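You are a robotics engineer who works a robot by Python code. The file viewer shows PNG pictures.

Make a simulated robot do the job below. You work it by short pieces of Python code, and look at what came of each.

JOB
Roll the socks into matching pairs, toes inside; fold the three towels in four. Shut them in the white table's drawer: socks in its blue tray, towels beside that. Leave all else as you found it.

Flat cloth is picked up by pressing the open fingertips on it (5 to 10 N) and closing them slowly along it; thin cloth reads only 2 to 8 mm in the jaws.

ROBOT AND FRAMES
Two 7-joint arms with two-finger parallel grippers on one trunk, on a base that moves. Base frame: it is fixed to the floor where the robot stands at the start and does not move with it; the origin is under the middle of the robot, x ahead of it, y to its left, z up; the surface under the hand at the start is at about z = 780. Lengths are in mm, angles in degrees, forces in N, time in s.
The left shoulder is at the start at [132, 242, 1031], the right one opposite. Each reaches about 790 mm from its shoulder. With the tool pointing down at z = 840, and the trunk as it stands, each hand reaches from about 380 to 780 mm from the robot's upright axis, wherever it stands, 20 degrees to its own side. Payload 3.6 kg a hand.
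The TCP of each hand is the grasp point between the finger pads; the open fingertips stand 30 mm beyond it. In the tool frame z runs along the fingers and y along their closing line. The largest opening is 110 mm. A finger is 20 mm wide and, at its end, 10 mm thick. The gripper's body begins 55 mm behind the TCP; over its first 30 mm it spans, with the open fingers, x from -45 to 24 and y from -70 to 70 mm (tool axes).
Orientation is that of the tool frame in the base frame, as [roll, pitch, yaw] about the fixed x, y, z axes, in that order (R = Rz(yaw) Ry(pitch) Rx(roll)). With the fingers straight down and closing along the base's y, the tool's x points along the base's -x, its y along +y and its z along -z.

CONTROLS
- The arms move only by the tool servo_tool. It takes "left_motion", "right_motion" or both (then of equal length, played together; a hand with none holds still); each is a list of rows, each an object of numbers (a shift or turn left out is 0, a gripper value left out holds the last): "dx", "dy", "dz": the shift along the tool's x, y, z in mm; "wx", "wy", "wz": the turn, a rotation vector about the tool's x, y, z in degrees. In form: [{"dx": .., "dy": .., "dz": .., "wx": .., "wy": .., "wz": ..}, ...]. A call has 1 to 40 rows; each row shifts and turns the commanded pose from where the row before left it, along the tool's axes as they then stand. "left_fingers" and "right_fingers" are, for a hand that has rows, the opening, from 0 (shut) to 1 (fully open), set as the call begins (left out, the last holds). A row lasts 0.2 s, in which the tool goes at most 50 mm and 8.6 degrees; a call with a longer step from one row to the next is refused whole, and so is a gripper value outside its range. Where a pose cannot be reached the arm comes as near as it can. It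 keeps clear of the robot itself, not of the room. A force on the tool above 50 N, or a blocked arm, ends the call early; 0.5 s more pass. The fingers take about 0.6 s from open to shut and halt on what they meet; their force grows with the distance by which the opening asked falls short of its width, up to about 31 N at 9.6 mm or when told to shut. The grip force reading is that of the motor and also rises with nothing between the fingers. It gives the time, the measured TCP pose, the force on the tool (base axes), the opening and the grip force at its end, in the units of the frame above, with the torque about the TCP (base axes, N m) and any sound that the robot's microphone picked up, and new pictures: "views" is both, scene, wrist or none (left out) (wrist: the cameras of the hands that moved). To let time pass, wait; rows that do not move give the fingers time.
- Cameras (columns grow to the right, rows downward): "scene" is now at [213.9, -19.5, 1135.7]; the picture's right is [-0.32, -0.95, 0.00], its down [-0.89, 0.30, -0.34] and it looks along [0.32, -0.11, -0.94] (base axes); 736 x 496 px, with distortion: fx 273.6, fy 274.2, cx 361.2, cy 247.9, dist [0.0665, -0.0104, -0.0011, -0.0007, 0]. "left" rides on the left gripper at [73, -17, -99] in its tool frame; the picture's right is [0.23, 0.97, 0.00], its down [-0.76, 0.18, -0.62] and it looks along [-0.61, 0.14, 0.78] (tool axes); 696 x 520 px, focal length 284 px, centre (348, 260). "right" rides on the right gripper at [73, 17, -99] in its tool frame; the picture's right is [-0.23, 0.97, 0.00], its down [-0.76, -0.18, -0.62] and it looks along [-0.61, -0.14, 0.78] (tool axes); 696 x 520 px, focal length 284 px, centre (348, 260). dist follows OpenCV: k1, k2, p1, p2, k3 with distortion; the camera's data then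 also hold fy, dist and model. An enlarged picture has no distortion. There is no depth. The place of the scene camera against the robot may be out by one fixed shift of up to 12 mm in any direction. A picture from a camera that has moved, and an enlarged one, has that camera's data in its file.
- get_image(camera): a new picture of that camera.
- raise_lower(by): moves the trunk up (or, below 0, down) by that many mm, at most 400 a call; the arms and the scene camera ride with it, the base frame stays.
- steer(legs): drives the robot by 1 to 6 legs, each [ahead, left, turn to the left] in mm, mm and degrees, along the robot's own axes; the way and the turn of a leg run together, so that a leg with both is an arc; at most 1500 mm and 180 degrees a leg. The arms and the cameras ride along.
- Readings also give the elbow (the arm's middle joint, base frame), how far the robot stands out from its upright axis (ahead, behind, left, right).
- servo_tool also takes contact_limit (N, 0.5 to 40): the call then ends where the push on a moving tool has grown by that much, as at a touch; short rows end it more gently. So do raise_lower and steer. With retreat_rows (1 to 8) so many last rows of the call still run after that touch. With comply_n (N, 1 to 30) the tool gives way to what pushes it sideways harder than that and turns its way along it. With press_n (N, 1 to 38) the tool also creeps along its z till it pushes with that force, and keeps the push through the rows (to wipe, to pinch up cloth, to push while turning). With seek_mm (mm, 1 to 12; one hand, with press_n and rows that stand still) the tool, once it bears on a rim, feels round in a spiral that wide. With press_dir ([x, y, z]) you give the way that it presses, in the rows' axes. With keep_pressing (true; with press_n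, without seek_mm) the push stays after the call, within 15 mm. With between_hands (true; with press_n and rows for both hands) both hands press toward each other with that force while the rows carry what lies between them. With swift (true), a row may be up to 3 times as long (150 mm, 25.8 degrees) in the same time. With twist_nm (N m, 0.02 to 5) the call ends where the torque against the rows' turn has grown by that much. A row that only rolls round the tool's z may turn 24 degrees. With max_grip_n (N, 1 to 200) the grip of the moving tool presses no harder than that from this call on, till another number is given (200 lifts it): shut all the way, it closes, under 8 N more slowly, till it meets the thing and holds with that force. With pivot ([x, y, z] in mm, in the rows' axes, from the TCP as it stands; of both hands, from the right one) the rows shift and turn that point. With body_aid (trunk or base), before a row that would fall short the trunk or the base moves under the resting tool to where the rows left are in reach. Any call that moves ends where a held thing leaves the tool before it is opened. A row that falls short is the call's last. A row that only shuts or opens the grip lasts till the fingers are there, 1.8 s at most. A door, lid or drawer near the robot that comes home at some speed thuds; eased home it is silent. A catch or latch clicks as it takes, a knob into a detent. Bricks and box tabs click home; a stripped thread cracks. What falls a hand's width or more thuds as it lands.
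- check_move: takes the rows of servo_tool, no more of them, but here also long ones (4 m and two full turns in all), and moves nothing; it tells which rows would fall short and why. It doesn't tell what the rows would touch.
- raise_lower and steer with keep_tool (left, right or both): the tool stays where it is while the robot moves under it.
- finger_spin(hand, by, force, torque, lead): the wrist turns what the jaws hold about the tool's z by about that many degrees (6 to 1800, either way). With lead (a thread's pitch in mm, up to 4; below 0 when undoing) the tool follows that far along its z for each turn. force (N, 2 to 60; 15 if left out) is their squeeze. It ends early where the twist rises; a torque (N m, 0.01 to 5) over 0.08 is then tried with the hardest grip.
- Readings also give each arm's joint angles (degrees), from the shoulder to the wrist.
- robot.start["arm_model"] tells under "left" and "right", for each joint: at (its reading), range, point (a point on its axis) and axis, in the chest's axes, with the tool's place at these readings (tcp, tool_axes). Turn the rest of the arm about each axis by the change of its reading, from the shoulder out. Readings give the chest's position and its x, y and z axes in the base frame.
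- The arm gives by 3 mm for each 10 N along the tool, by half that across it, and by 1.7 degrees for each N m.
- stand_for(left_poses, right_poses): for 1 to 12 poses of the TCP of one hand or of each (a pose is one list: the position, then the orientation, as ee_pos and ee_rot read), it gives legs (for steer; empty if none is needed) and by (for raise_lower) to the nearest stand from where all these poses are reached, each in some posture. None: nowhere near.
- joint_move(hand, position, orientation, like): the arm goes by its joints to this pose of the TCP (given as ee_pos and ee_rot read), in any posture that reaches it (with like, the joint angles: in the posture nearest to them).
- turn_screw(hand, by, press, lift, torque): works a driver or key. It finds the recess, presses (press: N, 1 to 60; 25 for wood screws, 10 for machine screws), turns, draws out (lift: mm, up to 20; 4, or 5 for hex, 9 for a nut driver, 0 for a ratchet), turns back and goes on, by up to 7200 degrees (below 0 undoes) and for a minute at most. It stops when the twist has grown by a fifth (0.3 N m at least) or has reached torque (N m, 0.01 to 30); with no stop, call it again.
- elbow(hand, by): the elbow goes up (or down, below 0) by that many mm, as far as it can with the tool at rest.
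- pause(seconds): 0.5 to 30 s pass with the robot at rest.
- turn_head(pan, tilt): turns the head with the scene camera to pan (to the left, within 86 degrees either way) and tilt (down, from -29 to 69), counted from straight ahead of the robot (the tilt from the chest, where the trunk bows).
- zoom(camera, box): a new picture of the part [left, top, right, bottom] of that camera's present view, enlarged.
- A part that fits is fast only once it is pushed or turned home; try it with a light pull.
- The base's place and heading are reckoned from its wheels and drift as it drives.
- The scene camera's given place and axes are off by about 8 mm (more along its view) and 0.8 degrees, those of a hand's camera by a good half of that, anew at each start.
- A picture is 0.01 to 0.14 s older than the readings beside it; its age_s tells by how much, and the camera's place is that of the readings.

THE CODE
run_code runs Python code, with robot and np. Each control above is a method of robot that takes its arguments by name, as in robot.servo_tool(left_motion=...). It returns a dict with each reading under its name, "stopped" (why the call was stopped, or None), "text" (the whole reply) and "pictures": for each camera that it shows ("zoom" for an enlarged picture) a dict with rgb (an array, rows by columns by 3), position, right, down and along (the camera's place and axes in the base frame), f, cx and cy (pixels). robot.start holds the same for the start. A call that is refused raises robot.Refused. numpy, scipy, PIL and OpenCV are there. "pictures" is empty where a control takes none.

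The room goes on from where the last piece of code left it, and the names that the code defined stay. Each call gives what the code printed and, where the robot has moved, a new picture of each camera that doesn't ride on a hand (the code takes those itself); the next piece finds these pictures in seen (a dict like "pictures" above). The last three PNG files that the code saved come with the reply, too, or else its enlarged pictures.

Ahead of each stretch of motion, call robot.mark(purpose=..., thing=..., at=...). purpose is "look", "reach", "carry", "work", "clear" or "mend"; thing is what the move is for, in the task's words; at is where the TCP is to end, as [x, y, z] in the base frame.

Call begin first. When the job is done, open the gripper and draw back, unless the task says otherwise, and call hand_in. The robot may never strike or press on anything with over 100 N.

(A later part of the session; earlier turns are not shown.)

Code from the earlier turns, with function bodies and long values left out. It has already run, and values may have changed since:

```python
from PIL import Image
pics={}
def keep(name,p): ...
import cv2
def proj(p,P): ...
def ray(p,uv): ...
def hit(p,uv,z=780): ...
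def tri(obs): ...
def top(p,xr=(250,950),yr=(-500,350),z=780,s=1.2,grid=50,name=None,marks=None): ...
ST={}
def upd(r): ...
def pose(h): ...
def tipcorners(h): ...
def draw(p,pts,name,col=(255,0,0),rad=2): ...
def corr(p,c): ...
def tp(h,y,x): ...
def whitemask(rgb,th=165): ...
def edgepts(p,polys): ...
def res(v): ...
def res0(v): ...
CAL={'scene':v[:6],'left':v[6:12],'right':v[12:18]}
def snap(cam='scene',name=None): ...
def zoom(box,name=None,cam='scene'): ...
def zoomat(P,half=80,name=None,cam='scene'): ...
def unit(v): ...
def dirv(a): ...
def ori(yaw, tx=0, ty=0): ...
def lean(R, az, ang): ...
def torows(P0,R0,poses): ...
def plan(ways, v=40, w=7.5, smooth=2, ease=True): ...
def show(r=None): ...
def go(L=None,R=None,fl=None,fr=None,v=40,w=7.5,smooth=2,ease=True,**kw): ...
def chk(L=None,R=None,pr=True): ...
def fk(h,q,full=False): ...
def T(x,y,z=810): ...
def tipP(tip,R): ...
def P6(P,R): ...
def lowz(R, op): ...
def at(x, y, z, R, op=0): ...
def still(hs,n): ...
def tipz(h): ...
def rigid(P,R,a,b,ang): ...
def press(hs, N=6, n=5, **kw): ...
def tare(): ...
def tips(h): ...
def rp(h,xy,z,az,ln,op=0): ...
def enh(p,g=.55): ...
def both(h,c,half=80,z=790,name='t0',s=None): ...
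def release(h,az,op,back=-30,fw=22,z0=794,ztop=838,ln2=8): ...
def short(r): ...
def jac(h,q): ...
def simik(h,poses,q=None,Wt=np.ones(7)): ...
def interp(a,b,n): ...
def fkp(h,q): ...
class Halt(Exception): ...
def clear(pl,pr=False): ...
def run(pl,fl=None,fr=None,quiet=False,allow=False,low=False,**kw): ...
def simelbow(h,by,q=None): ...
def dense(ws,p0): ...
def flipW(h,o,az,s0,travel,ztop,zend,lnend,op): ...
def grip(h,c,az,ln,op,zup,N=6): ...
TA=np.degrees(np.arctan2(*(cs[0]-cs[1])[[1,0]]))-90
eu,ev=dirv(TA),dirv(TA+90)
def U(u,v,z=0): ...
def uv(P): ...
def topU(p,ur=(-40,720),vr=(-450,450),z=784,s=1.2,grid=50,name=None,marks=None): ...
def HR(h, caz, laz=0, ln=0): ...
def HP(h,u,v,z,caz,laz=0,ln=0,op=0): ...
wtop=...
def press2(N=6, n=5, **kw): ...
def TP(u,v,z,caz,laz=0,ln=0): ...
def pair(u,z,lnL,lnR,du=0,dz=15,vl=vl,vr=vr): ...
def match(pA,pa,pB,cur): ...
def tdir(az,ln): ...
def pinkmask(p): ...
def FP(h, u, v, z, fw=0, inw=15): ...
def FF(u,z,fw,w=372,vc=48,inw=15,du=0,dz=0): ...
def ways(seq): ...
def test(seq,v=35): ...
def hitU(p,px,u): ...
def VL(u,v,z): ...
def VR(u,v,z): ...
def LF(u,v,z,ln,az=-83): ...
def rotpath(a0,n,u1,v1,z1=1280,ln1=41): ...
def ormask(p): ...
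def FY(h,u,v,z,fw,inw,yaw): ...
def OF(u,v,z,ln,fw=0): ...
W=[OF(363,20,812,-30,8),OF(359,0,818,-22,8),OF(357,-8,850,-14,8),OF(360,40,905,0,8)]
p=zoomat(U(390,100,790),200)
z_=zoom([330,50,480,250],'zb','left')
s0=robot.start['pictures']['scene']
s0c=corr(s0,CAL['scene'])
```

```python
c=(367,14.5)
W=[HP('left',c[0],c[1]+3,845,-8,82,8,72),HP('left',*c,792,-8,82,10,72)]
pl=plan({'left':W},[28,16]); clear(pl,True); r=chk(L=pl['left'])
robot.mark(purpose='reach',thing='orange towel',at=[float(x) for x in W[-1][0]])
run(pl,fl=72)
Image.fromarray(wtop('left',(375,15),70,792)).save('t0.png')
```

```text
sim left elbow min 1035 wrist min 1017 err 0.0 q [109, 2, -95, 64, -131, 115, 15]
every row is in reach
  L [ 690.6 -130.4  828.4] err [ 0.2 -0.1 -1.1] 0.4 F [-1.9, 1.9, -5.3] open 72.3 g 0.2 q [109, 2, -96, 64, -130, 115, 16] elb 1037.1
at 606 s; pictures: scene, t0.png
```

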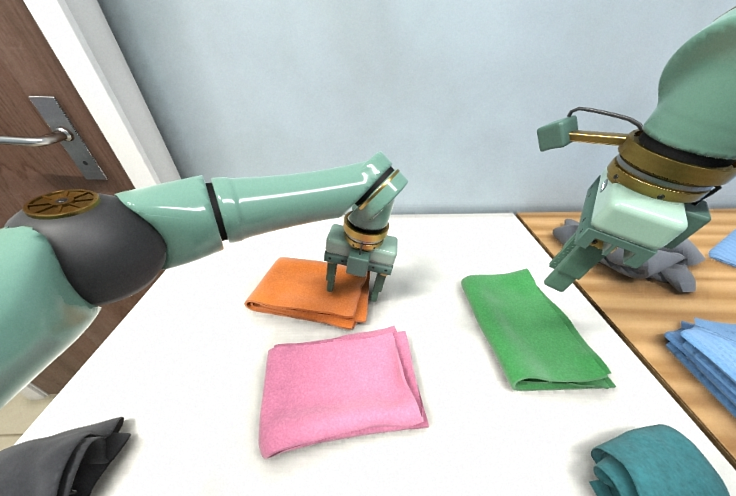

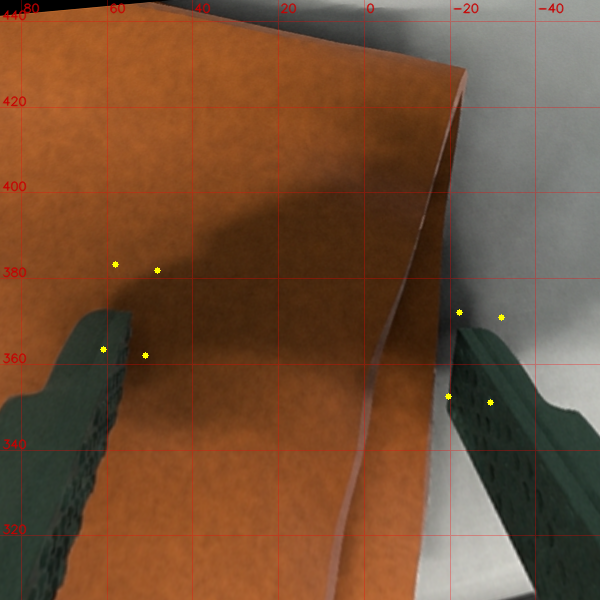

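```python
tare()
press(['left'],7,n=5); print(tipz('left')); press(['left'],7,n=5,fl=0,max_grip_n=28)
b=zoom([230,60,520,277],'zb','left'); a=zoom([240,230,400,338],'za','scene')
```

```text
L [ 690.7 -128.6  819.9] err [ 0.1  1.8 -8.5] 0.4 F [-2.0, 0.8, 2.9] open 72.2 g 0.1 q [108, 3, -96, 64, -130, 113, 16] elb 1031.0
782.6146831428878
  L [ 690.7 -128.   822. ] err [0.  0.6 2.1] 0.7 F [-1.3, 2.9, 1.6] open 13.3 g 30.5 q [109, 2, -96, 64, -130, 114, 16] elb 1032.9
at 609 s; pictures: scene, zb.png, za.png
```

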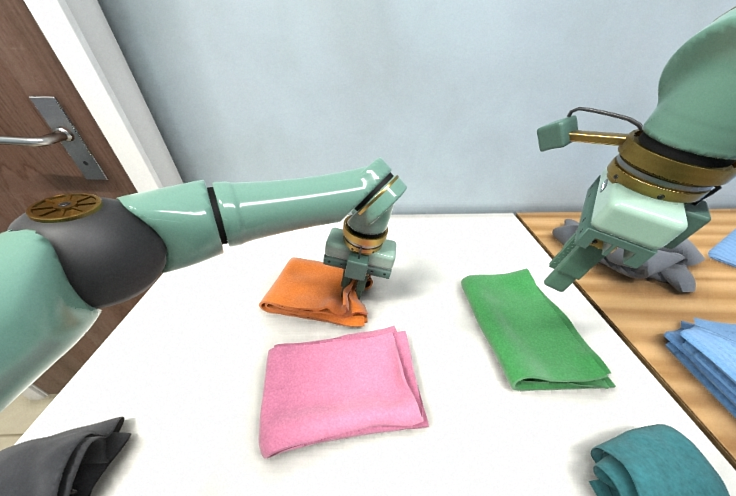

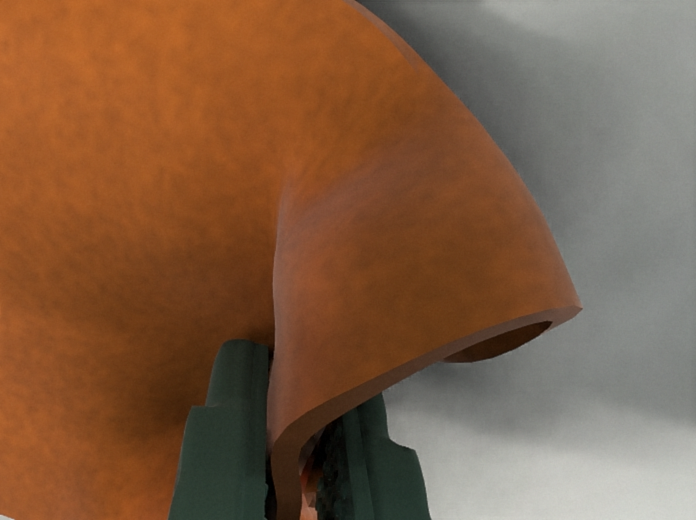

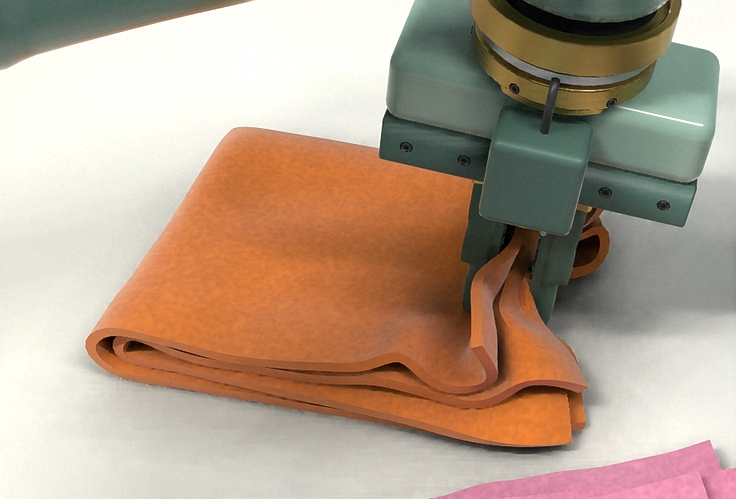

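```python
robot.mark(purpose='carry',thing='orange towel',at=[float(x) for x in TP(380,130,990,-8,82,0)[0]])
go(L=[TP(370,35,845,-8,82,8)],v=18)
a=zoom([240,220,400,338],'za','scene')
```

```text
L [ 697.1 -108.9  871.2] err [ 0.2  0.7 -3.5] 0.4 F [-1.8, 2.5, -5.8] open 12.6 g 30.3 q [114, 7, -94, 68, -127, 117, 13] elb 1063.1
at 611 s; pictures: scene, za.png
```

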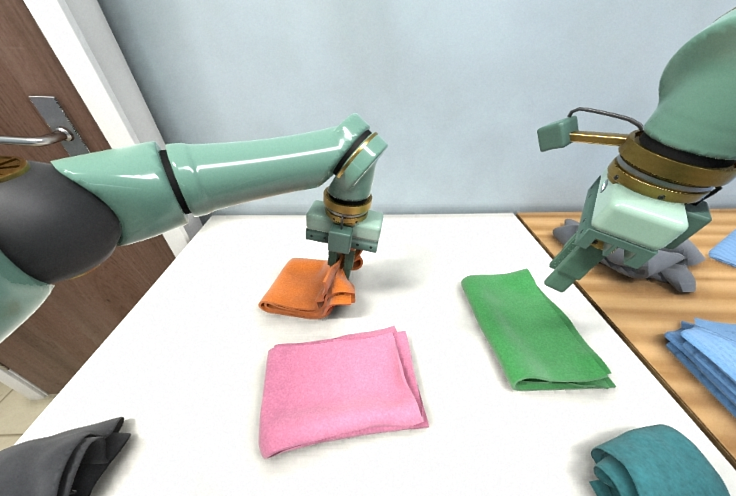

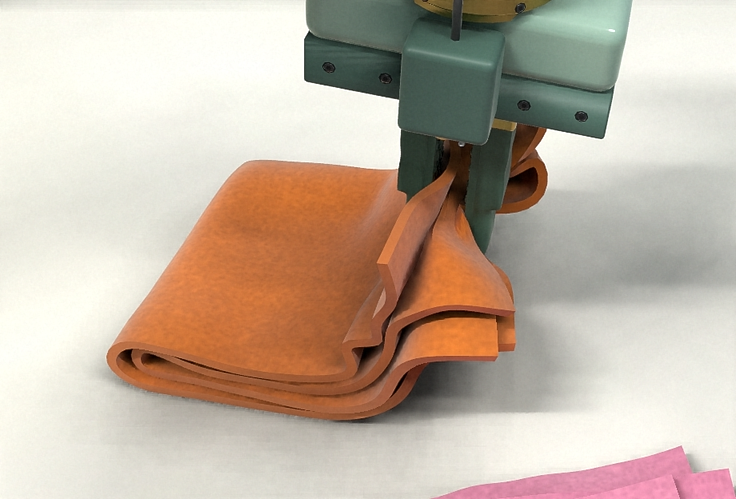

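```python
go(L=[TP(378,90,930,-8,82,4),TP(365,160,1000,-6,60,4),TP(320,215,1020,-3,0,10)],v=[26,30,26])
def wcam(h,P,R):
    s=1 if h=='left' else -1
    return dict(position=P+R.apply([73,-17*s,-99]),right=R.apply([.23*s,.97,0]),down=R.apply([-.76,.18*s,-.62]),along=R.apply([-.61,.14*s,.78]),f=284,cx=348,cy=260)
cl=wcam('left',*FP('left',352,233.5,920,-8,8)); cr=wcam('right',*FP('right',352,-137.5,920,-8,8))
print('red box',[np.round(uv(hit(cl,px,0))) for px in [(540,330),(590,292)]],'stool',[np.round(uv(hit(cl,px,0))) for px in [(612,253),(630,237)]])
print('bowl',np.round(uv(hit(cr,(95,283),0))),'leg',np.round(uv(hit(cr,(130,343),0))))
b=snap('left','pk_l'); c=snap('right','pk_r')
```

```text
L [ 672.7   81.8 1049.9] err [-0.1  0.8  0.4] 0.4 F [-2.1, 1.8, -5.7] open 12.5 g 30.1 q [134, 44, -88, 96, -122, 127, 6] elb 1141.0
red box [array([-1285.,  1165.,     0.]), array([-1433.,   844.,     0.])] stool [array([-1366.,   583.,     0.]), array([-1400.,   480.,     0.])]
bowl [-1459.  -679.     0.] leg [-1584. -1173.     0.]
at 614 s; pictures: scene, pk_l.png, pk_r.png
```

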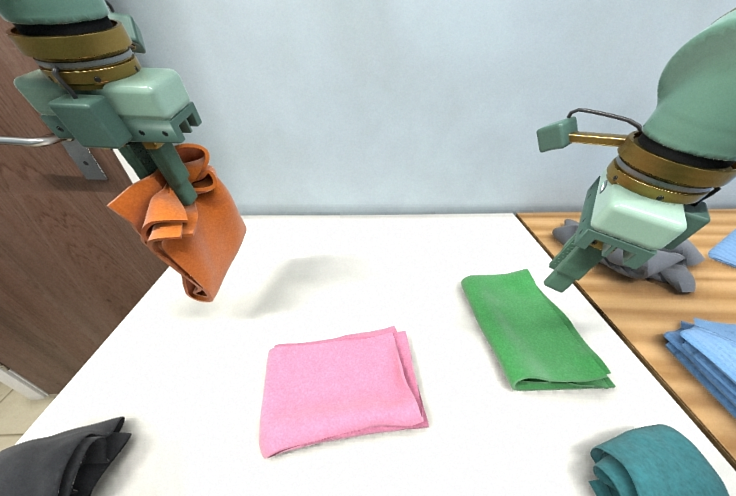

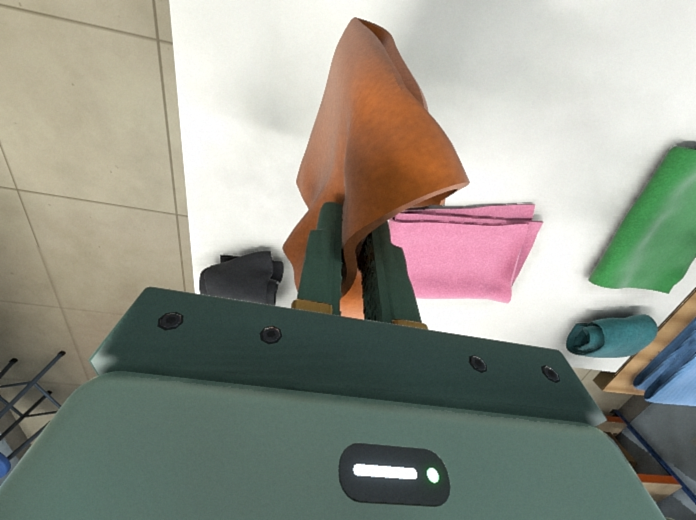

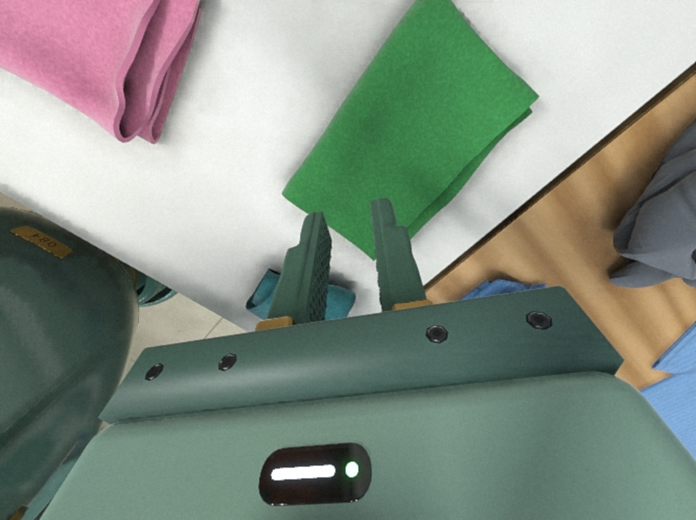

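```python
robot.mark(purpose='reach',thing="white table's drawer",at=[float(x) for x in U(-20,-20,700)])
r=upd(robot.steer(legs=[[-300,0,0]])); print(r['stopped'],ST['robot x, y, heading'],uv(np.r_[ST['robot x, y, heading'][:2],0]))
r=upd(robot.turn_head(pan=0,tilt=52))
p=snap('scene','pk_s'); show()
```

```text
None [-214.3, -4.3, -8.9] [-546.84402962  -12.67631005    0.        ]
L [374.9, 130.3, 1049.4] [-179.6, -9.9, -11.8] F [-1.9, 1.8, -5.7] open 12.5 g 30.3 q [134, 44, -88, 96, -122, 127, 6]
R [249.2, -314.1, 969.9] [175.9, -9.0, 46.1] F [0.4, 0.7, 1.2] open 24.0 g 0.0 q [133, 56, -96, 116, -110, 107, -28]
at 617 s; pictures: scene, pk_s.png
```

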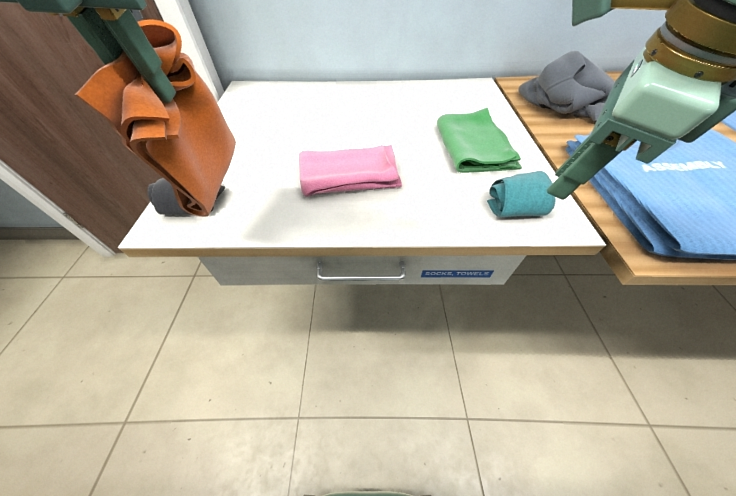

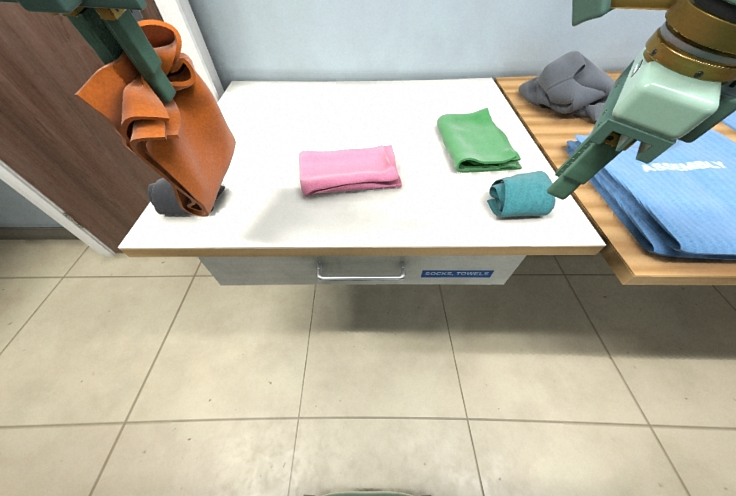

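```python
print('corners',[np.round(uv(hit(p,px,782)),1) for px in [(119,247.5),(607,245),(232,81),(492,78)]], np.round(uv(p['position'])))
a=zoom([300,235,420,316],'za','scene'); z2=zoom([180,220,540,320],'zb','scene')
```

```text
corners [array([ -4.4, 406.5, 782. ]), array([  -0.8, -413.1,  782. ]), array([660.1, 408. , 782. ]), array([ 663.4, -407.1,  782. ])] [-299.  -11. 1158.]
at 617 s; pictures: za.png, zb.png
```

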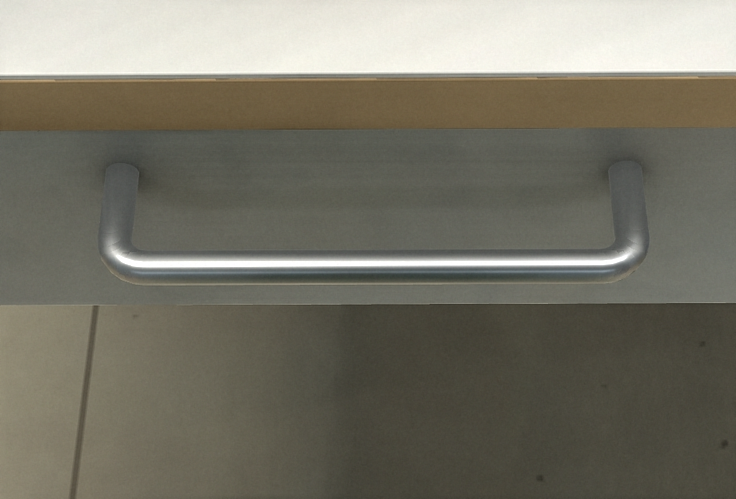

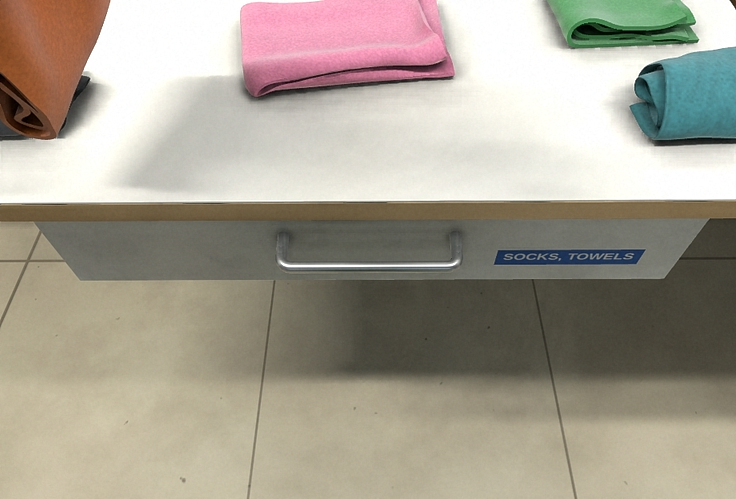

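```python
def s0px(x,y): return (180+(x+.5)/3-.5,205+(y+.5)/3-.5)
for nm,a_,b_ in [('hl',(pics['za'],(122,258)),(s0c,s0px(448,203))),('hr',(pics['za'],(626,257)),(s0c,s0px(735,160))),('dl',(pics['zb'],(80,280)),(s0c,s0px(74,246))),('dr',(pics['zb'],(665,279)),(s0c,s0px(1058,90)))]:
    X,e=tri([a_,b_]); print(nm,np.round(uv(X),1),e)
print('table underside',np.round(hitU(pics['za'],(370,129),-2.5)))
for z in (685,695,705): print(z,[np.round(uv(hit(pics['za'],px,z)),1) for px in [(370,267),(121,176),(626,174)]])
```

```text
hl [  8.9  84.7 664.2] [array([ 0.8, -0.2]), array([-0.2,  0.1])]
hr [  6.5 -86.8 667.8] [array([-2.8,  1.3]), array([ 0.5, -0.3])]
dl [ 50.3 349.5 561.7] [array([-1.4, -0.1]), array([ 0.8, -0.2])]
dr [  43.6 -344.   577.2] [array([ 0.9, -0.6]), array([-0.5,  0.4])]
table underside [ -2.  -2. 755.]
685 [array([ -7.6,  -0.9, 685. ]), array([ 28.8,  84.6, 685. ]), array([ 29.5, -87.9, 685. ])]
695 [array([-13.7,  -1.1, 695. ]), array([ 21.9,  82.6, 695. ]), array([ 22.5, -86.3, 695. ])]
705 [array([-19.9,  -1.3, 705. ]), array([ 14.9,  80.6, 705. ]), array([ 15.6, -84.6, 705. ])]
at 617 s; pictures: none, as the robot has not moved
```

```python
def HG(du,dv=0,dz=0,fw=68,inw=42,v0=-40):
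    R=FP('right',0,0,0,fw,inw)[1]; return (tipP(U(5+du,v0+dv,666+dz)+R.apply([0,0,17]),R),R)
for fw,inw in [(68,42),(60,45),(70,52)]:
    k=dict(fw=fw,inw=inw)
    W=[FP('right',-110,-205,870,25,18),HG(-105,-90,70,**k),HG(-42,-36,14,**k),HG(0,**k)]
    W2=[HG(-d,**k) for d in (80,160,240,300,340)]
    pl=plan({'right':W+W2},40); o_=simik('right',pl['right']); print(fw,inw,len(pl['right']),[ (np.round(uv(x[1][3])).tolist(),round(x[2])) for x in o_[::5]],np.round(o_[-1][0]))
    chk(R=pl['right'])
```

```text
68 42 26 [([-235.0, -501.0, 1109.0], 0), ([-287.0, -539.0, 1067.0], 10), ([-479.0, -357.0, 744.0], 6), ([-437.0, -290.0, 723.0], 0), ([-558.0, -294.0, 758.0], 0), ([-622.0, -393.0, 845.0], 0)] [ -34.   30.  -42.  126. -124.  -11. -141.]
right hand would fall short: row 6, 7, 8, 9, 10, 11, 12, 13, 14, 19, 20, 21, 22, 23, 24, 25, 26 (row 6: joint 4 at its end (1 is at the shoulder); short by 15.0 mm and 6.0 degrees; the last pose is in reach with the trunk moved by 50.0 mm; with body_aid the robot looks for a place from which the rows are in reach)
60 45 26 [([-235.0, -501.0, 1109.0], 0), ([-287.0, -539.0, 1068.0], 8), ([-433.0, -460.0, 798.0], 0), ([-375.0, -373.0, 745.0], 0), ([-508.0, -367.0, 757.0], 0), ([-634.0, -383.0, 852.0], 0)] [ -38.   27.  -36.  130. -164.    4. -103.]
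right hand would fall short: row 6, 7, 8, 9, 10, 11, 12, 13, 19, 20, 21, 22, 23, 24, 25, 26 (row 6: joint 4 at its end (1 is at the shoulder); short by 13.0 mm and 5.0 degrees; the last pose is in reach with the trunk moved by 50.0 mm; with body_aid the robot looks for a place from which the rows are in reach)
70 52 27 [([-235.0, -501.0, 1109.0], 0), ([-288.0, -539.0, 1067.0], 9), ([-406.0, -511.0, 853.0], 6), ([-346.0, -460.0, 806.0], 0), ([-417.0, -417.0, 765.0], 0), ([-574.0, -424.0, 824.0], 0)] [ -27.   36.  -44.  125. -159.  -10. -100.]
right hand would fall short: row 6, 7, 8, 9, 10, 11, 12, 13, 14, 20, 21, 22, 23, 24, 25, 26, 27 (row 6: joint 4 at its end (1 is at the shoulder); short by 15.0 mm and 6.0 degrees; the last pose is in reach with the trunk moved by 50.0 mm; with body_aid the robot looks for a place from which the rows are in reach)
at 617 s; pictures: scene
```

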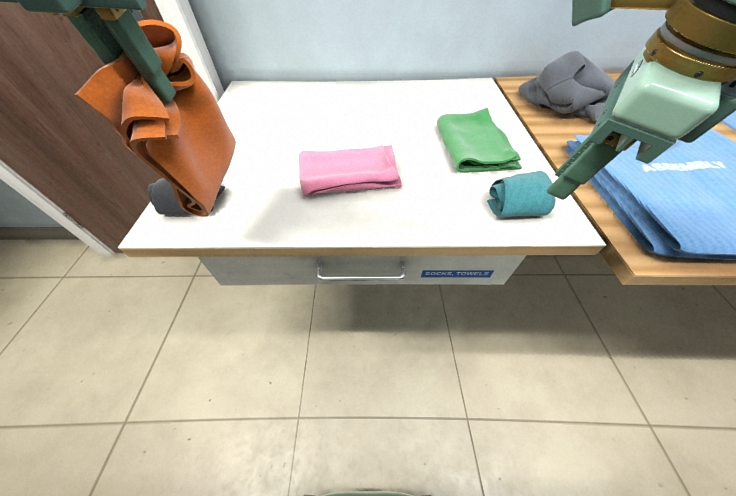

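```python
def path_h(fw,inw,v0):
    k=dict(fw=fw,inw=inw,v0=v0)
    return [FP('right',-75,-150,850,8,14),FP('right',-72,-85,735,34,24),HG(-58,-26,14,fw=fw-14,inw=inw-6,v0=v0),HG(-28,-18,4,**k),HG(0,**k)],k
for fw,inw,v0 in [(74,35,-30),(74,48,-50),(74,58,-55)]:
    W,k=path_h(fw,inw,v0)
    pl=plan({'right':W},40); o_=simik('right',pl['right']); print(fw,inw,len(pl['right']),[ (np.round(uv(x[1][3])).tolist(),round(x[2])) for x in o_[::4]],np.round(o_[-1][0]))
    chk(R=pl['right']+[HG(-d,**k) for d in range(40,361,40)])
```

```text
74 35 16 [([-228.0, -495.0, 1110.0], 0), ([-200.0, -480.0, 1074.0], 0), ([-178.0, -439.0, 1127.0], 71), ([-239.0, -465.0, 881.0], 40)] [  13.    6.  -26.  101. -155.   22. -114.]
right hand would fall short: row 9, 10, 11, 12, 13, 14, 15, 16, 18, 19, 20, 21, 22, 23, 24, 25 (row 9: joint 5 at its end (1 is at the shoulder); short by 15.0 mm and 4.0 degrees; no clear posture reaches the last pose from here; it does with the base 71.0 mm ahead and 71.0 to the left; it does with the tool turned by [8.0, -1.0, 29.0] degrees about the base axes; with body_aid the robot looks for a place from which the rows are in reach)
74 48 17 [([-228.0, -495.0, 1110.0], 0), ([-200.0, -481.0, 1075.0], 0), ([-182.0, -463.0, 1003.0], 11), ([-461.0, -281.0, 724.0], 0), ([-397.0, -300.0, 723.0], 0)] [  16.   10.  -20.   97. -115.   36. -155.]
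right hand would fall short: row 9, 10, 11, 12, 13, 14, 15, 16, 18, 19, 20, 22, 23, 24, 25, 26 (row 9: joint 5 at its end (1 is at the shoulder); short by 10.0 mm and 2.0 degrees; the last pose is in reach with the trunk moved by 100.0 mm; with body_aid the robot looks for a place from which the rows are in reach)
74 58 18 [([-228.0, -495.0, 1110.0], 0), ([-201.0, -481.0, 1075.0], 0), ([-182.0, -464.0, 1005.0], 11), ([-456.0, -231.0, 724.0], 0), ([-392.0, -313.0, 726.0], 0)] [  20.   11.  -16.   91. -104.   50. -171.]
right hand would fall short: row 9, 10, 11, 12, 13, 14, 15, 16, 17, 19, 20, 21, 22, 23, 24, 25, 26, 27 (row 9: joint 5 at its end (1 is at the shoulder); short by 8.0 mm and 2.0 degrees; another posture of the arm reaches the last pose; with body_aid the robot looks for a place from which the rows are in reach)
at 617 s; pictures: scene
```

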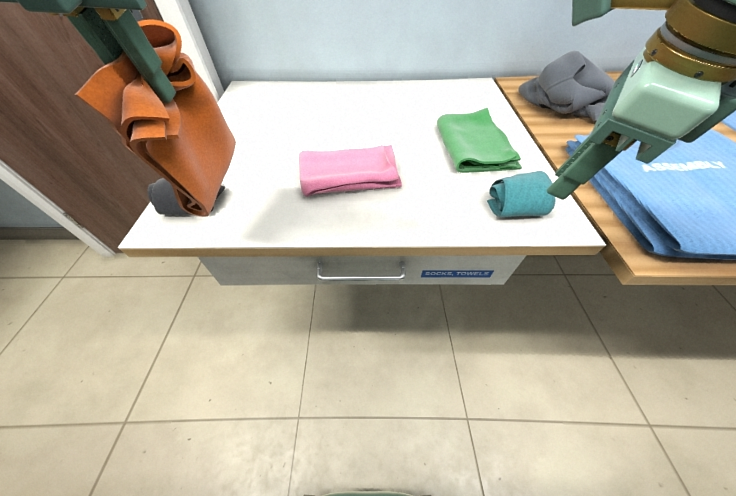

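```python
def RH(fw,inw,side): return lean(HR(None,90*side,90,inw),TA,fw)
def HG(du,dv=0,dz=0,fw=74,inw=45,v0=-45,side=-1):
    R=RH(fw,inw,side); return (tipP(U(5+du,v0+dv,666+dz)+R.apply([0,0,17]),R),R)
res=[]
for side in (-1,1):
  for inw in (35,45,55):
    k=dict(inw=inw,side=side)
    W=[TP(-70,-130,860,55,60,35),TP(-70,-80,740,60+side*35*-1*-1 if side==1 else 25,62,60),HG(-45,-34,8,**k),HG(0,**k)]
    pl=plan({'right':W},40); P2=[HG(-d,**k) for d in range(40,361,40)]
    o_=simik('right',pl['right']+P2); N=len(pl['right'])
    print(side,inw,N,'err',round(max(x[2] for x in o_)),np.round(o_[N-1][0]),np.round(uv(o_[N-1][1][3])),np.round(o_[-1][0]))
    print('   ',chk(R=pl['right']+P2,pr=False)['text'][:230])
```

```text
-1 35 22 err 0 [  16.   14.  -31.  102. -164.   19.   84.] [-399. -315.  726.] [ -44.   20.  -36.  120. -163.  -22.   72.]
    right hand would fall short: row 31 (row 31: the arm would meet the robot's body; short by 15.0 mm and 0.0 degrees; the last pose is in reach with the trunk moved by 50.0 mm; with body_aid the robot looks for a place from which th
-1 45 22 err 0 [  28.   28.  -47.   98. -149.    7.   93.] [-342. -382.  756.] [ -37.   30.  -40.  122. -164.  -19.   78.]
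    every row is in reach
-1 55 21 err 0 [  51.   38.  -77.   93. -122.  -13.   96.] [-263. -424.  817.] [ -19.   44.  -57.  122. -135.  -22.   62.]
    every row is in reach
1 35 19 err 0 [  15.   13.  -30.  102. -161.   19.  -99.] [-402. -311.  725.] [ -44.   20.  -36.  120. -163.  -22. -108.]
    right hand would fall short: row 26, 27, 28 (row 26: the arm would meet the robot's body; short by 12.0 mm and 0.0 degrees; no clear posture reaches the last pose from here; it does with the base 71.0 mm ahead and 71.0 to the left
1 45 19 err 0 [  30.   29.  -49.   98. -161.    7.  -73.] [-337. -386.  759.] [ -37.   30.  -40.  122. -163.  -19. -102.]
    right hand would fall short: row 27, 28 (row 27: the arm would meet the robot's body; short by 36.0 mm and 0.0 degrees; the last pose is in reach with the trunk moved by 100.0 mm; with body_aid the robot looks for a place from whi
1 55 19 err 0 [  44.   36.  -66.   93. -163.   -8.  -51.] [-285. -417.  798.] [ -27.   40.  -46.  122. -164.  -18.  -95.]
    right hand would fall short: row 28 (row 28: the arm would meet the robot's body; short by 31.0 mm and 0.0 degrees; the last pose is in reach with the trunk moved by 50.0 mm; with body_aid the robot looks for a place from which th
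at 617 s; pictures: scene
```

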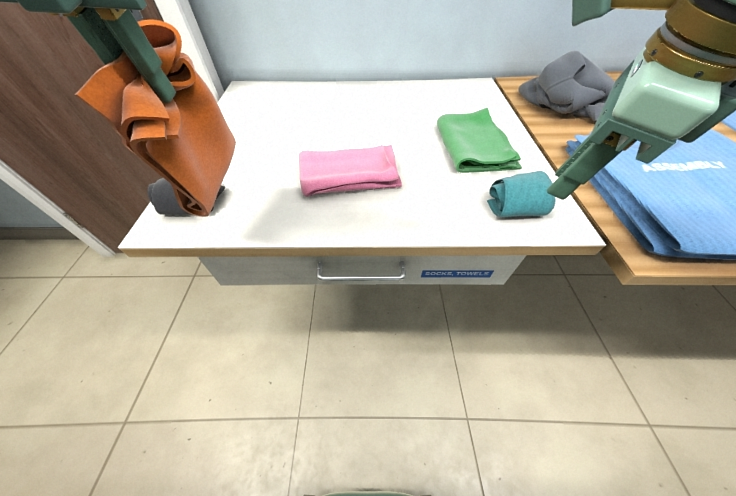

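```python
def boxpts(x,y,z,n=5): 
    g=np.stack(np.meshgrid(np.linspace(*x,n),np.linspace(*y,n),np.linspace(*z,n)),-1).reshape(-1,3); return g
def handpts(h,op):
    s=-17 if h=='left' else 17
    return {'fing':np.vstack([boxpts((-10,10),(op/2,op/2+10),(5,30),3),boxpts((-10,10),(-op/2-10,-op/2),(5,30),3),boxpts((-11,11),(op/2,op/2+15),(-55,5),3),boxpts((-11,11),(-op/2-15,-op/2),(-55,5),3)]),
     'body':np.vstack([boxpts((-45,24),(-70,70),(-85,-55)),boxpts((-45,30),(-64,64),(-120,-85)),boxpts((-62,-40),(-22,22),(-130,-65),3)]),
     'wrist':boxpts((-40,40),(-40,40),(-230,-120)),
     'cam':np.vstack([boxpts((58,108),(s-22,s+22),(-140,-92),4),boxpts((30,80),(s-8,s+8),(-165,-125),3)])}
def bdist(Q,B):
    lo=np.array([b[0] for b in B]); hi=np.array([b[1] for b in B]); d=np.maximum(np.maximum(lo-Q,Q-hi),0); o=np.linalg.norm(d,axis=1)
    ins=np.minimum(Q-lo,hi-Q).min(1); return np.where(o>0,o,-ins).min()
def clearance(h,poses,op,boxes):
    hp=handpts(h,op); out={}
    for i,(P,R) in enumerate(poses):
        for k,pts in hp.items():
            Q=uv(P+R.apply(pts))
            for nm,B in boxes.items():
                d=bdist(Q,B)
                if d<out.get((k,nm),(1e9,))[0]: out[(k,nm)]=(round(d),i)
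    return {k:v for k,v in out.items() if v[0]<30}
BX={'top':[(-3,666),(-412,408),(755,783)],'front':[(42,600),(-350,350),(568,755)],'wood':[(-90,700),(-1500,-405),(735,830)]}
k=dict(inw=45,side=-1)
W=[TP(-75,-130,860,50,60,35),TP(-80,-85,740,20,58,60),HG(-48,-36,8,**k),HG(-24,-22,3,**k),HG(0,**k)]
pl=plan({'right':W},[40,40,30,16,12]); print(len(pl['right']),clearance('right',pl['right'],38,BX)); chk(R=pl['right']);
```

```text
24 {('fing', 'front'): (11, 23), ('body', 'top'): (13, 23), ('cam', 'top'): (25, 12)}
every row is in reach
at 617 s; pictures: scene
```

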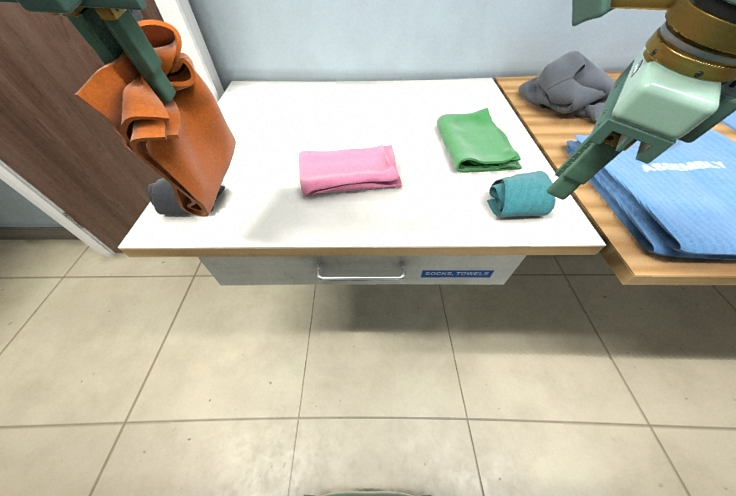

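```python
robot.mark(purpose='reach',thing="white table's drawer",at=[float(x) for x in HG(0,**k)[0]])
go(R=W[:2]+[HG(-42,-34,7,**k)],fr=38,v=[40,40,28],low=True)
c=snap('right','pk_r'); a=zoom([300,235,460,343],'za','scene')
```

```text
R [ 267.8 -160.2  674.4] err [-0.1 -0.3 -1.1] 0.3 F [0.5, 1.6, -0.6] open 38.1 g 0.0 q [18, 33, -40, 108, -134, 8, 76] elb 762.0
at 622 s; pictures: scene, pk_r.png, za.png
```

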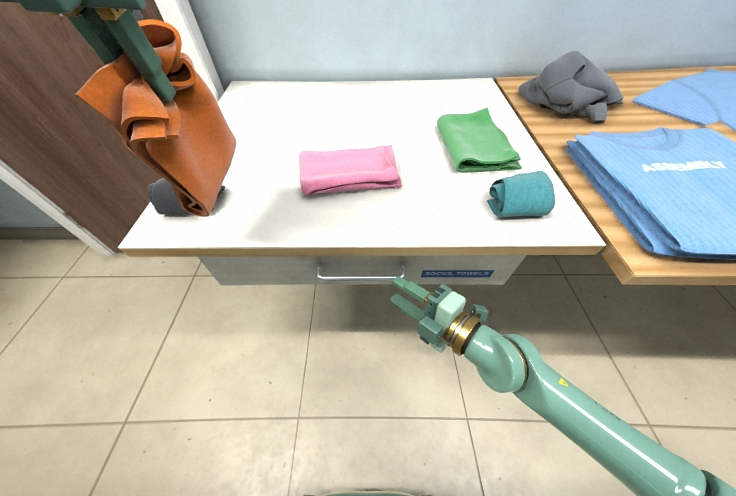

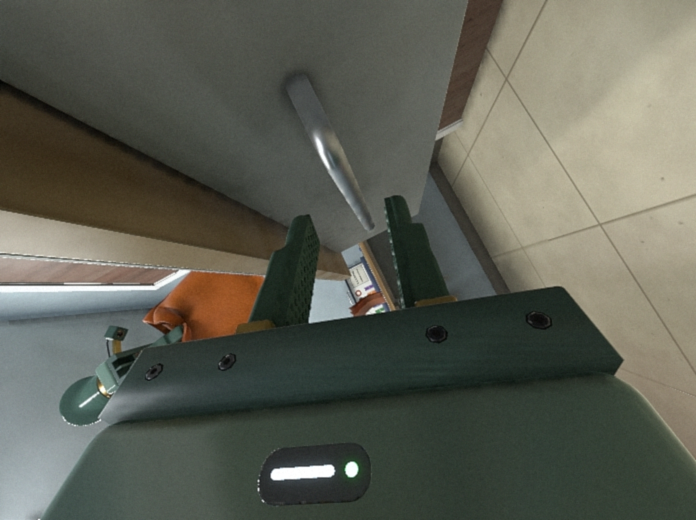

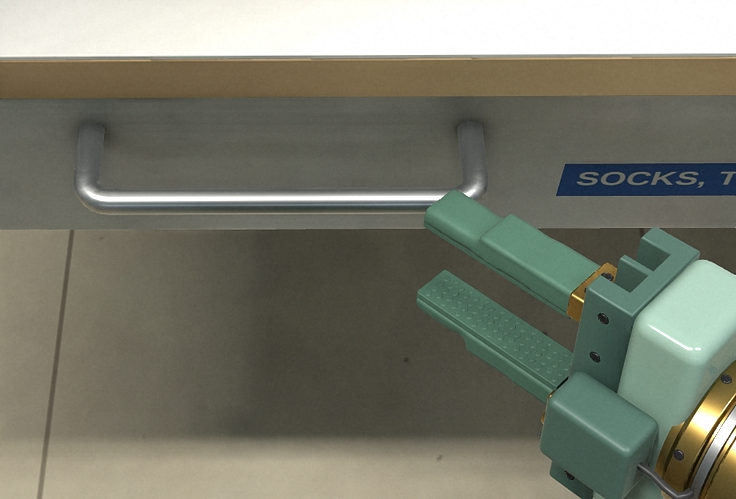

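```python
for nm,pa,pc in [('post base',(471,130),(297,85)),('right bend',(466,197),(325,146)),('left bend',(95,199),(366,222))]:
    X,e=tri([(pics['za'],pa),(c,pc)]); print(nm,np.round(uv(X),1),e)
print(uv(tips('right')))
```

```text
post base [ 43.6 -90.7 663.7] [array([-1.5,  2.3]), array([-2.5, -1.7])]
right bend [  8.7 -86.6 663.6] [array([ 0.8, -1.6]), array([1.5, 1. ])]
left bend [  9.8  83.8 660.8] [array([ 0.6, -2.4]), array([0.9, 0.6])]
[-25.50047275 -67.25516118 668.68592844]
at 622 s; pictures: none, as the robot has not moved
```

```python
go(R=[HG(-20,-18,0,**k),HG(0,0,-3,**k)],v=[16,12],low=True)
run(still(['right'],2),fr=0,max_grip_n=30,low=True)
robot.mark(purpose='work',thing="white table's drawer",at=[float(x) for x in HG(-320,0,-3,**k)[0]])
P,R=pose('right')
run(plan({'right':[(P-70*eu,R)]},12),low=True,comply_n=6)
a=zoom([180,220,560,400],'za','scene')
```

```text
R [ 315.5 -132.5  666.5] err [0.7 0.6 1. ] 0.5 F [0.7, 1.3, -0.3] open 38.1 g 0.1 q [26, 26, -43, 98, -134, 10, 74] elb 749.0
  R [ 314.6 -132.4  664.4] err [-0.9  0.1 -2.1] 0.3 F [-2.1, 1.6, -0.5] open 11.8 g 31.3 q [26, 26, -43, 98, -134, 11, 74] elb 749.0
  R [ 246.8 -120.8  664. ] err [ 1.3  0.3 -0.4] 0.4 F [0.6, -0.2, -0.2] open 11.8 g 30.6 q [11, 24, -36, 109, -141, 13, 70] elb 740.9
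at 626 s; pictures: scene, za.png
```

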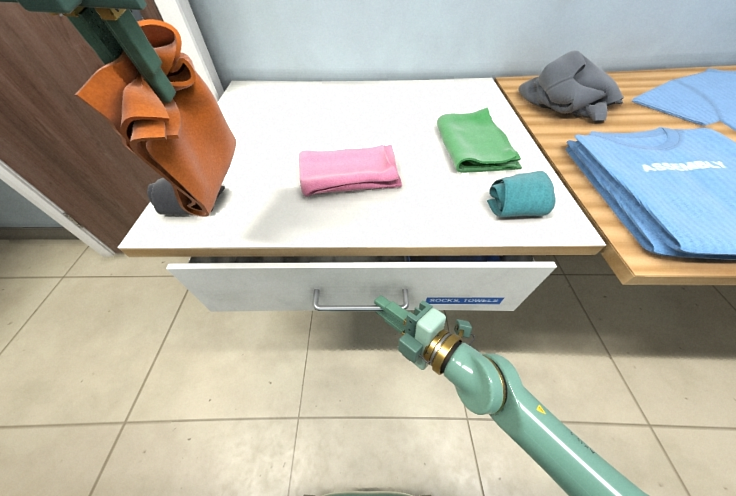

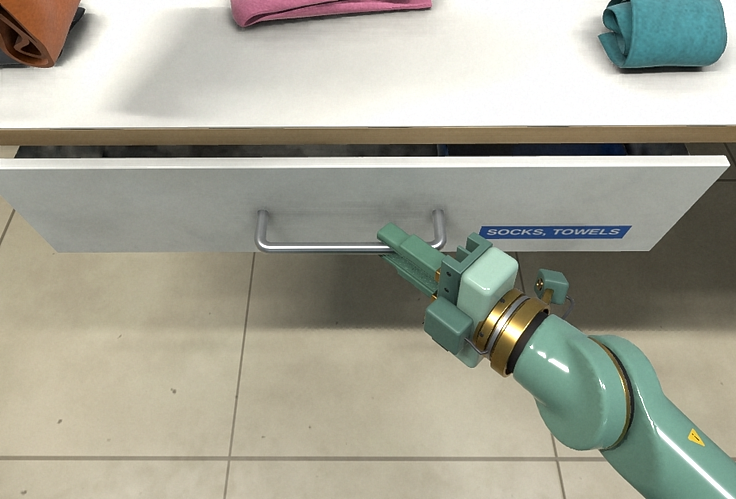

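```python
P,R=pose('right')
run(plan({'right':[(P-180*eu,R)]},20),low=True,comply_n=6)
a=zoom([60,220,680,496],'za','scene')
```

```text
R [ 68.5 -91.8 663.7] err [-0.7 -0.1 -0.3] 0.1 F [1.7, 3.0, -2.9] open 11.8 g 31.3 q [-20, 28, -37, 123, -142, -2, 60] elb 795.9
at 629 s; pictures: scene, za.png
```

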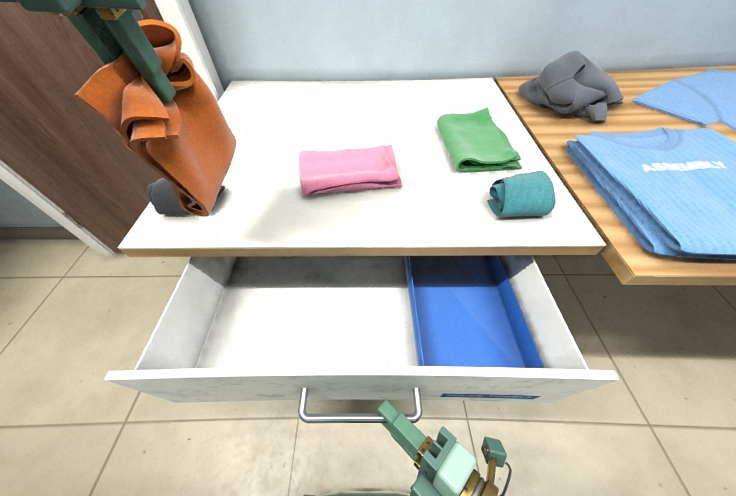

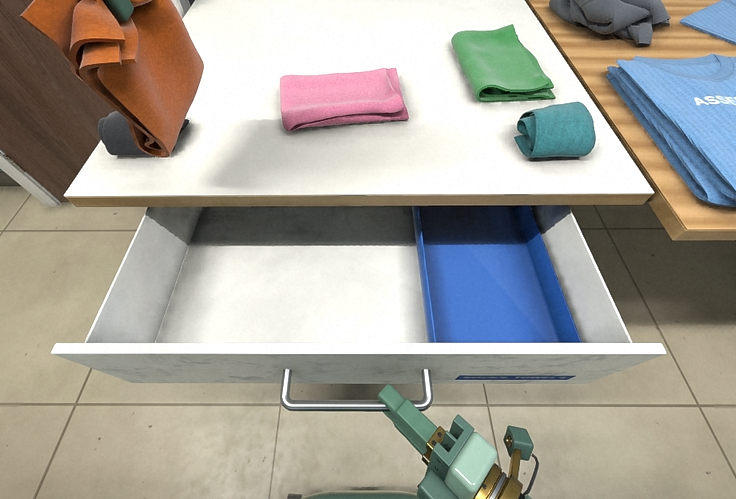

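```python
a=pics['za']; p=snap('scene')
print('front top outer',[np.round(hitU(a,px,43-250)) for px in [(52,353),(666,353)]])
for z in (745,750): print(z,'front top inner',[np.round(uv(hit(a,px,z))) for px in [(57,343),(661,343)]])
for z in (730,740): print(z,'side tops',[np.round(uv(hit(a,px,z))) for px in [(89,343),(149,208),(628,343),(570,208)]])
for z in (575,585,595): print(z,'floor',[np.round(uv(hit(a,px,z))) for px in [(155,343),(200,210),(428,343),(413,208)]])
for z in (620,640,660): print(z,'tray rim',[np.round(uv(hit(a,px,z))) for px in [(433,343),(418,208),(580,343),(531,208)]])
z2=zoom([380,245,600,395],'zb','scene'); z3=zoom([120,245,340,395],'zc','scene')
```

```text
front top outer [array([-207.,  322.,  768.]), array([-207., -318.,  780.])]
745 front top inner [array([-191.,  341.,  745.]), array([-188., -347.,  745.])]
750 front top inner [array([-192.,  337.,  750.]), array([-189., -343.,  750.])]
730 side tops [array([-187.,  316.,  730.]), array([ 12., 319., 730.]), array([-184., -321.,  730.]), array([  11., -325.,  730.])]
740 side tops [array([-189.,  308.,  740.]), array([  5., 312., 740.]), array([-187., -314.,  740.]), array([   4., -318.,  740.])]
575 floor [array([-146.,  326.,  575.]), array([119., 329., 575.]), array([-144., -115.,  575.]), array([ 124., -116.,  575.])]
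585 floor [array([-148.,  320.,  585.]), array([112., 323., 585.]), array([-146., -113.,  585.]), array([ 116., -114.,  585.])]
595 floor [array([-151.,  314.,  595.]), array([105., 318., 595.]), array([-149., -112.,  595.]), array([ 109., -112.,  595.])]
620 tray rim [array([-156., -115.,  620.]), array([  91., -117.,  620.]), array([-155., -331.,  620.]), array([  91., -332.,  620.])]
640 tray rim [array([-161., -111.,  640.]), array([  77., -113.,  640.]), array([-160., -319.,  640.]), array([  76., -320.,  640.])]
660 tray rim [array([-166., -107.,  660.]), array([  62., -109.,  660.]), array([-165., -307.,  660.]), array([  62., -309.,  660.])]
at 629 s; pictures: zb.png, zc.png
```

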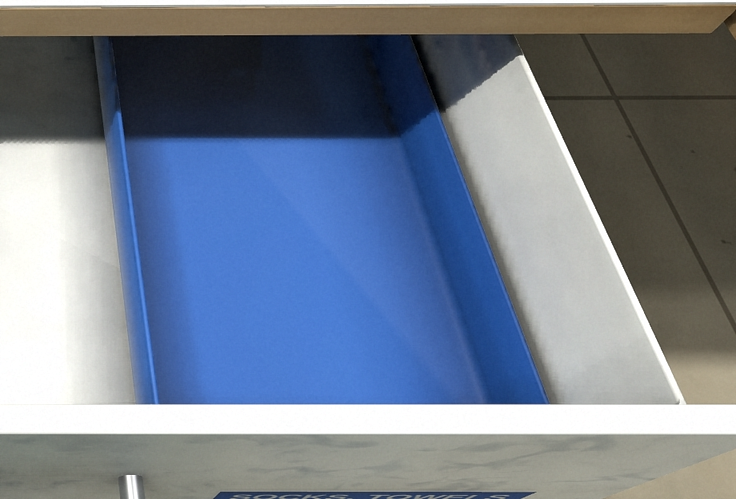

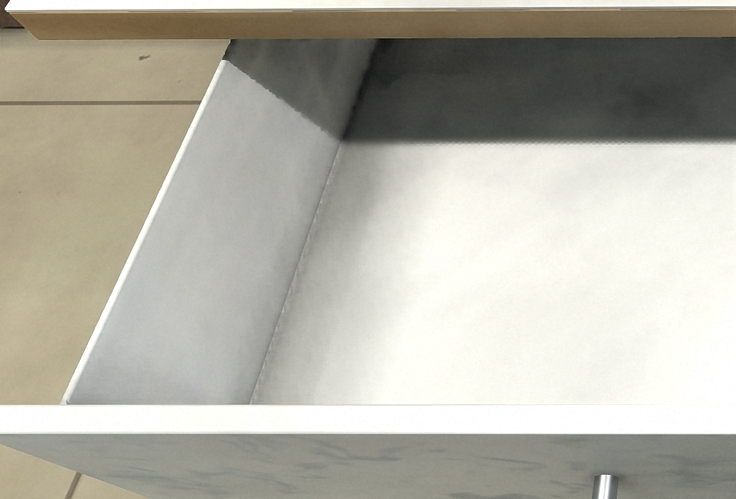

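```python
P,R=pose('right')
pl=plan({'right':[(P-70*eu,R)]},10); r=chk(R=pl['right'])
r=run(pl,low=True,allow=True,contact_limit=12); print(r['stopped'],uv(tips('right')))
a=zoom([60,220,680,496],'za','scene')
```

```text
every row is in reach
  R [ 2.00e-01 -8.09e+01  6.64e+02] err [ 0.8 -0.4  0.3] 0.1 F [3.5, 4.0, -3.8] open 11.8 g 30.8 q [-28, 32, -42, 123, -141, -14, 58] elb 828.0
None [-302.39528568  -32.43352026  657.82489677]
at 632 s; pictures: scene, za.png
```

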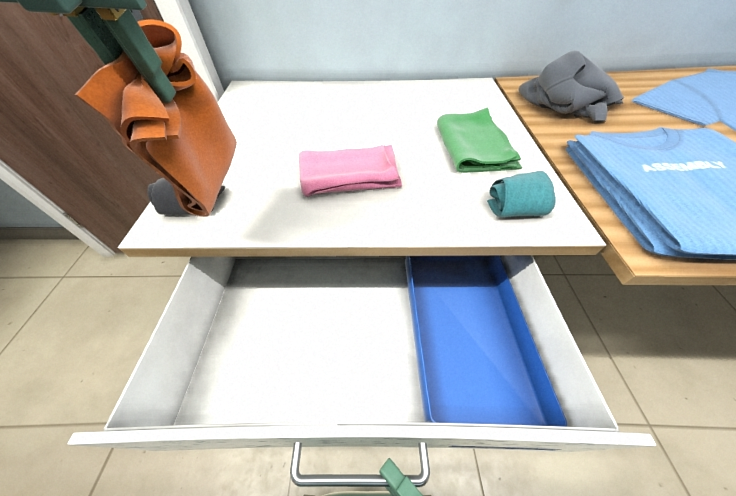

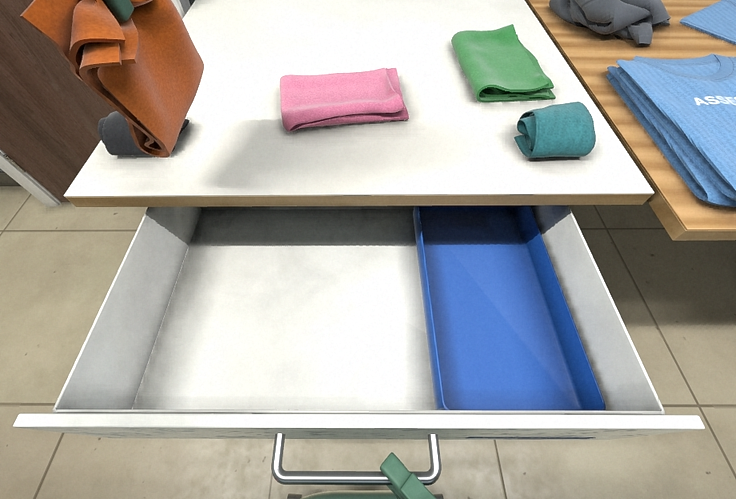

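```python
BX={'top':[(-3,666),(-412,408),(755,783)],'wood':[(-90,700),(-1500,-405),(735,830)],
    'dfront':[(-279,-258),(-347,343),(568,752)],'dleft':[(-260,300),(314,330),(570,732)],'dright':[(-260,300),(-332,-318),(570,732)],
    'trayL':[(-260,150),(-116,-108),(590,650)],'handle':[(-322,-279),(-95,92),(657,669)]}
def armclear(h,poses,boxes,q=None):
    o_=simik(h,poses,q); out={}
    for i,(qq,pts,er) in enumerate(o_):
        for nm_,a_,b_,rad in [('upper',1,3,62),('fore',3,5,52)]:
            Q=uv(np.array([pts[a_]*(1-t)+pts[b_]*t for t in np.linspace(0,1,9)]))
            for nm,B in boxes.items():
                d=bdist(Q,B)-rad
                if d<out.get((nm_,nm),(1e9,))[0]: out[(nm_,nm)]=(round(d),i)
    return {k:v for k,v in out.items() if v[0]<40},round(max(x[2] for x in o_)),np.round(o_[-1][0]).astype(int).tolist()
def LT(u,v,z,ln,fw=0,az=90): 
    R=lean(HR(None,az-90,az,ln),TA,fw); return (tipP(U(u,v,z),R),R)
WL=[LT(-110,225,960,8),LT(-150,228,860,18),LT(-150,228,768,24),LT(-150,200,722,24),LT(-150,150,668,20),LT(-150,108,625,14),LT(-150,95,603,10)]
pl=plan({'left':WL},30); print(clearance('left',pl['left'],13,BX),armclear('left',pl['left'],BX)); chk(L=pl['left'])
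c=snap('right','pk_r'); a=zoom([470,155,570,230],'za','scene'); z2=zoom([130,165,240,230],'zb','scene')
```

```text
{} ({}, 0, [81, 25, -103, 113, -156, 107, 59])
every row is in reach
at 632 s; pictures: scene, pk_r.png, za.png, zb.png
```

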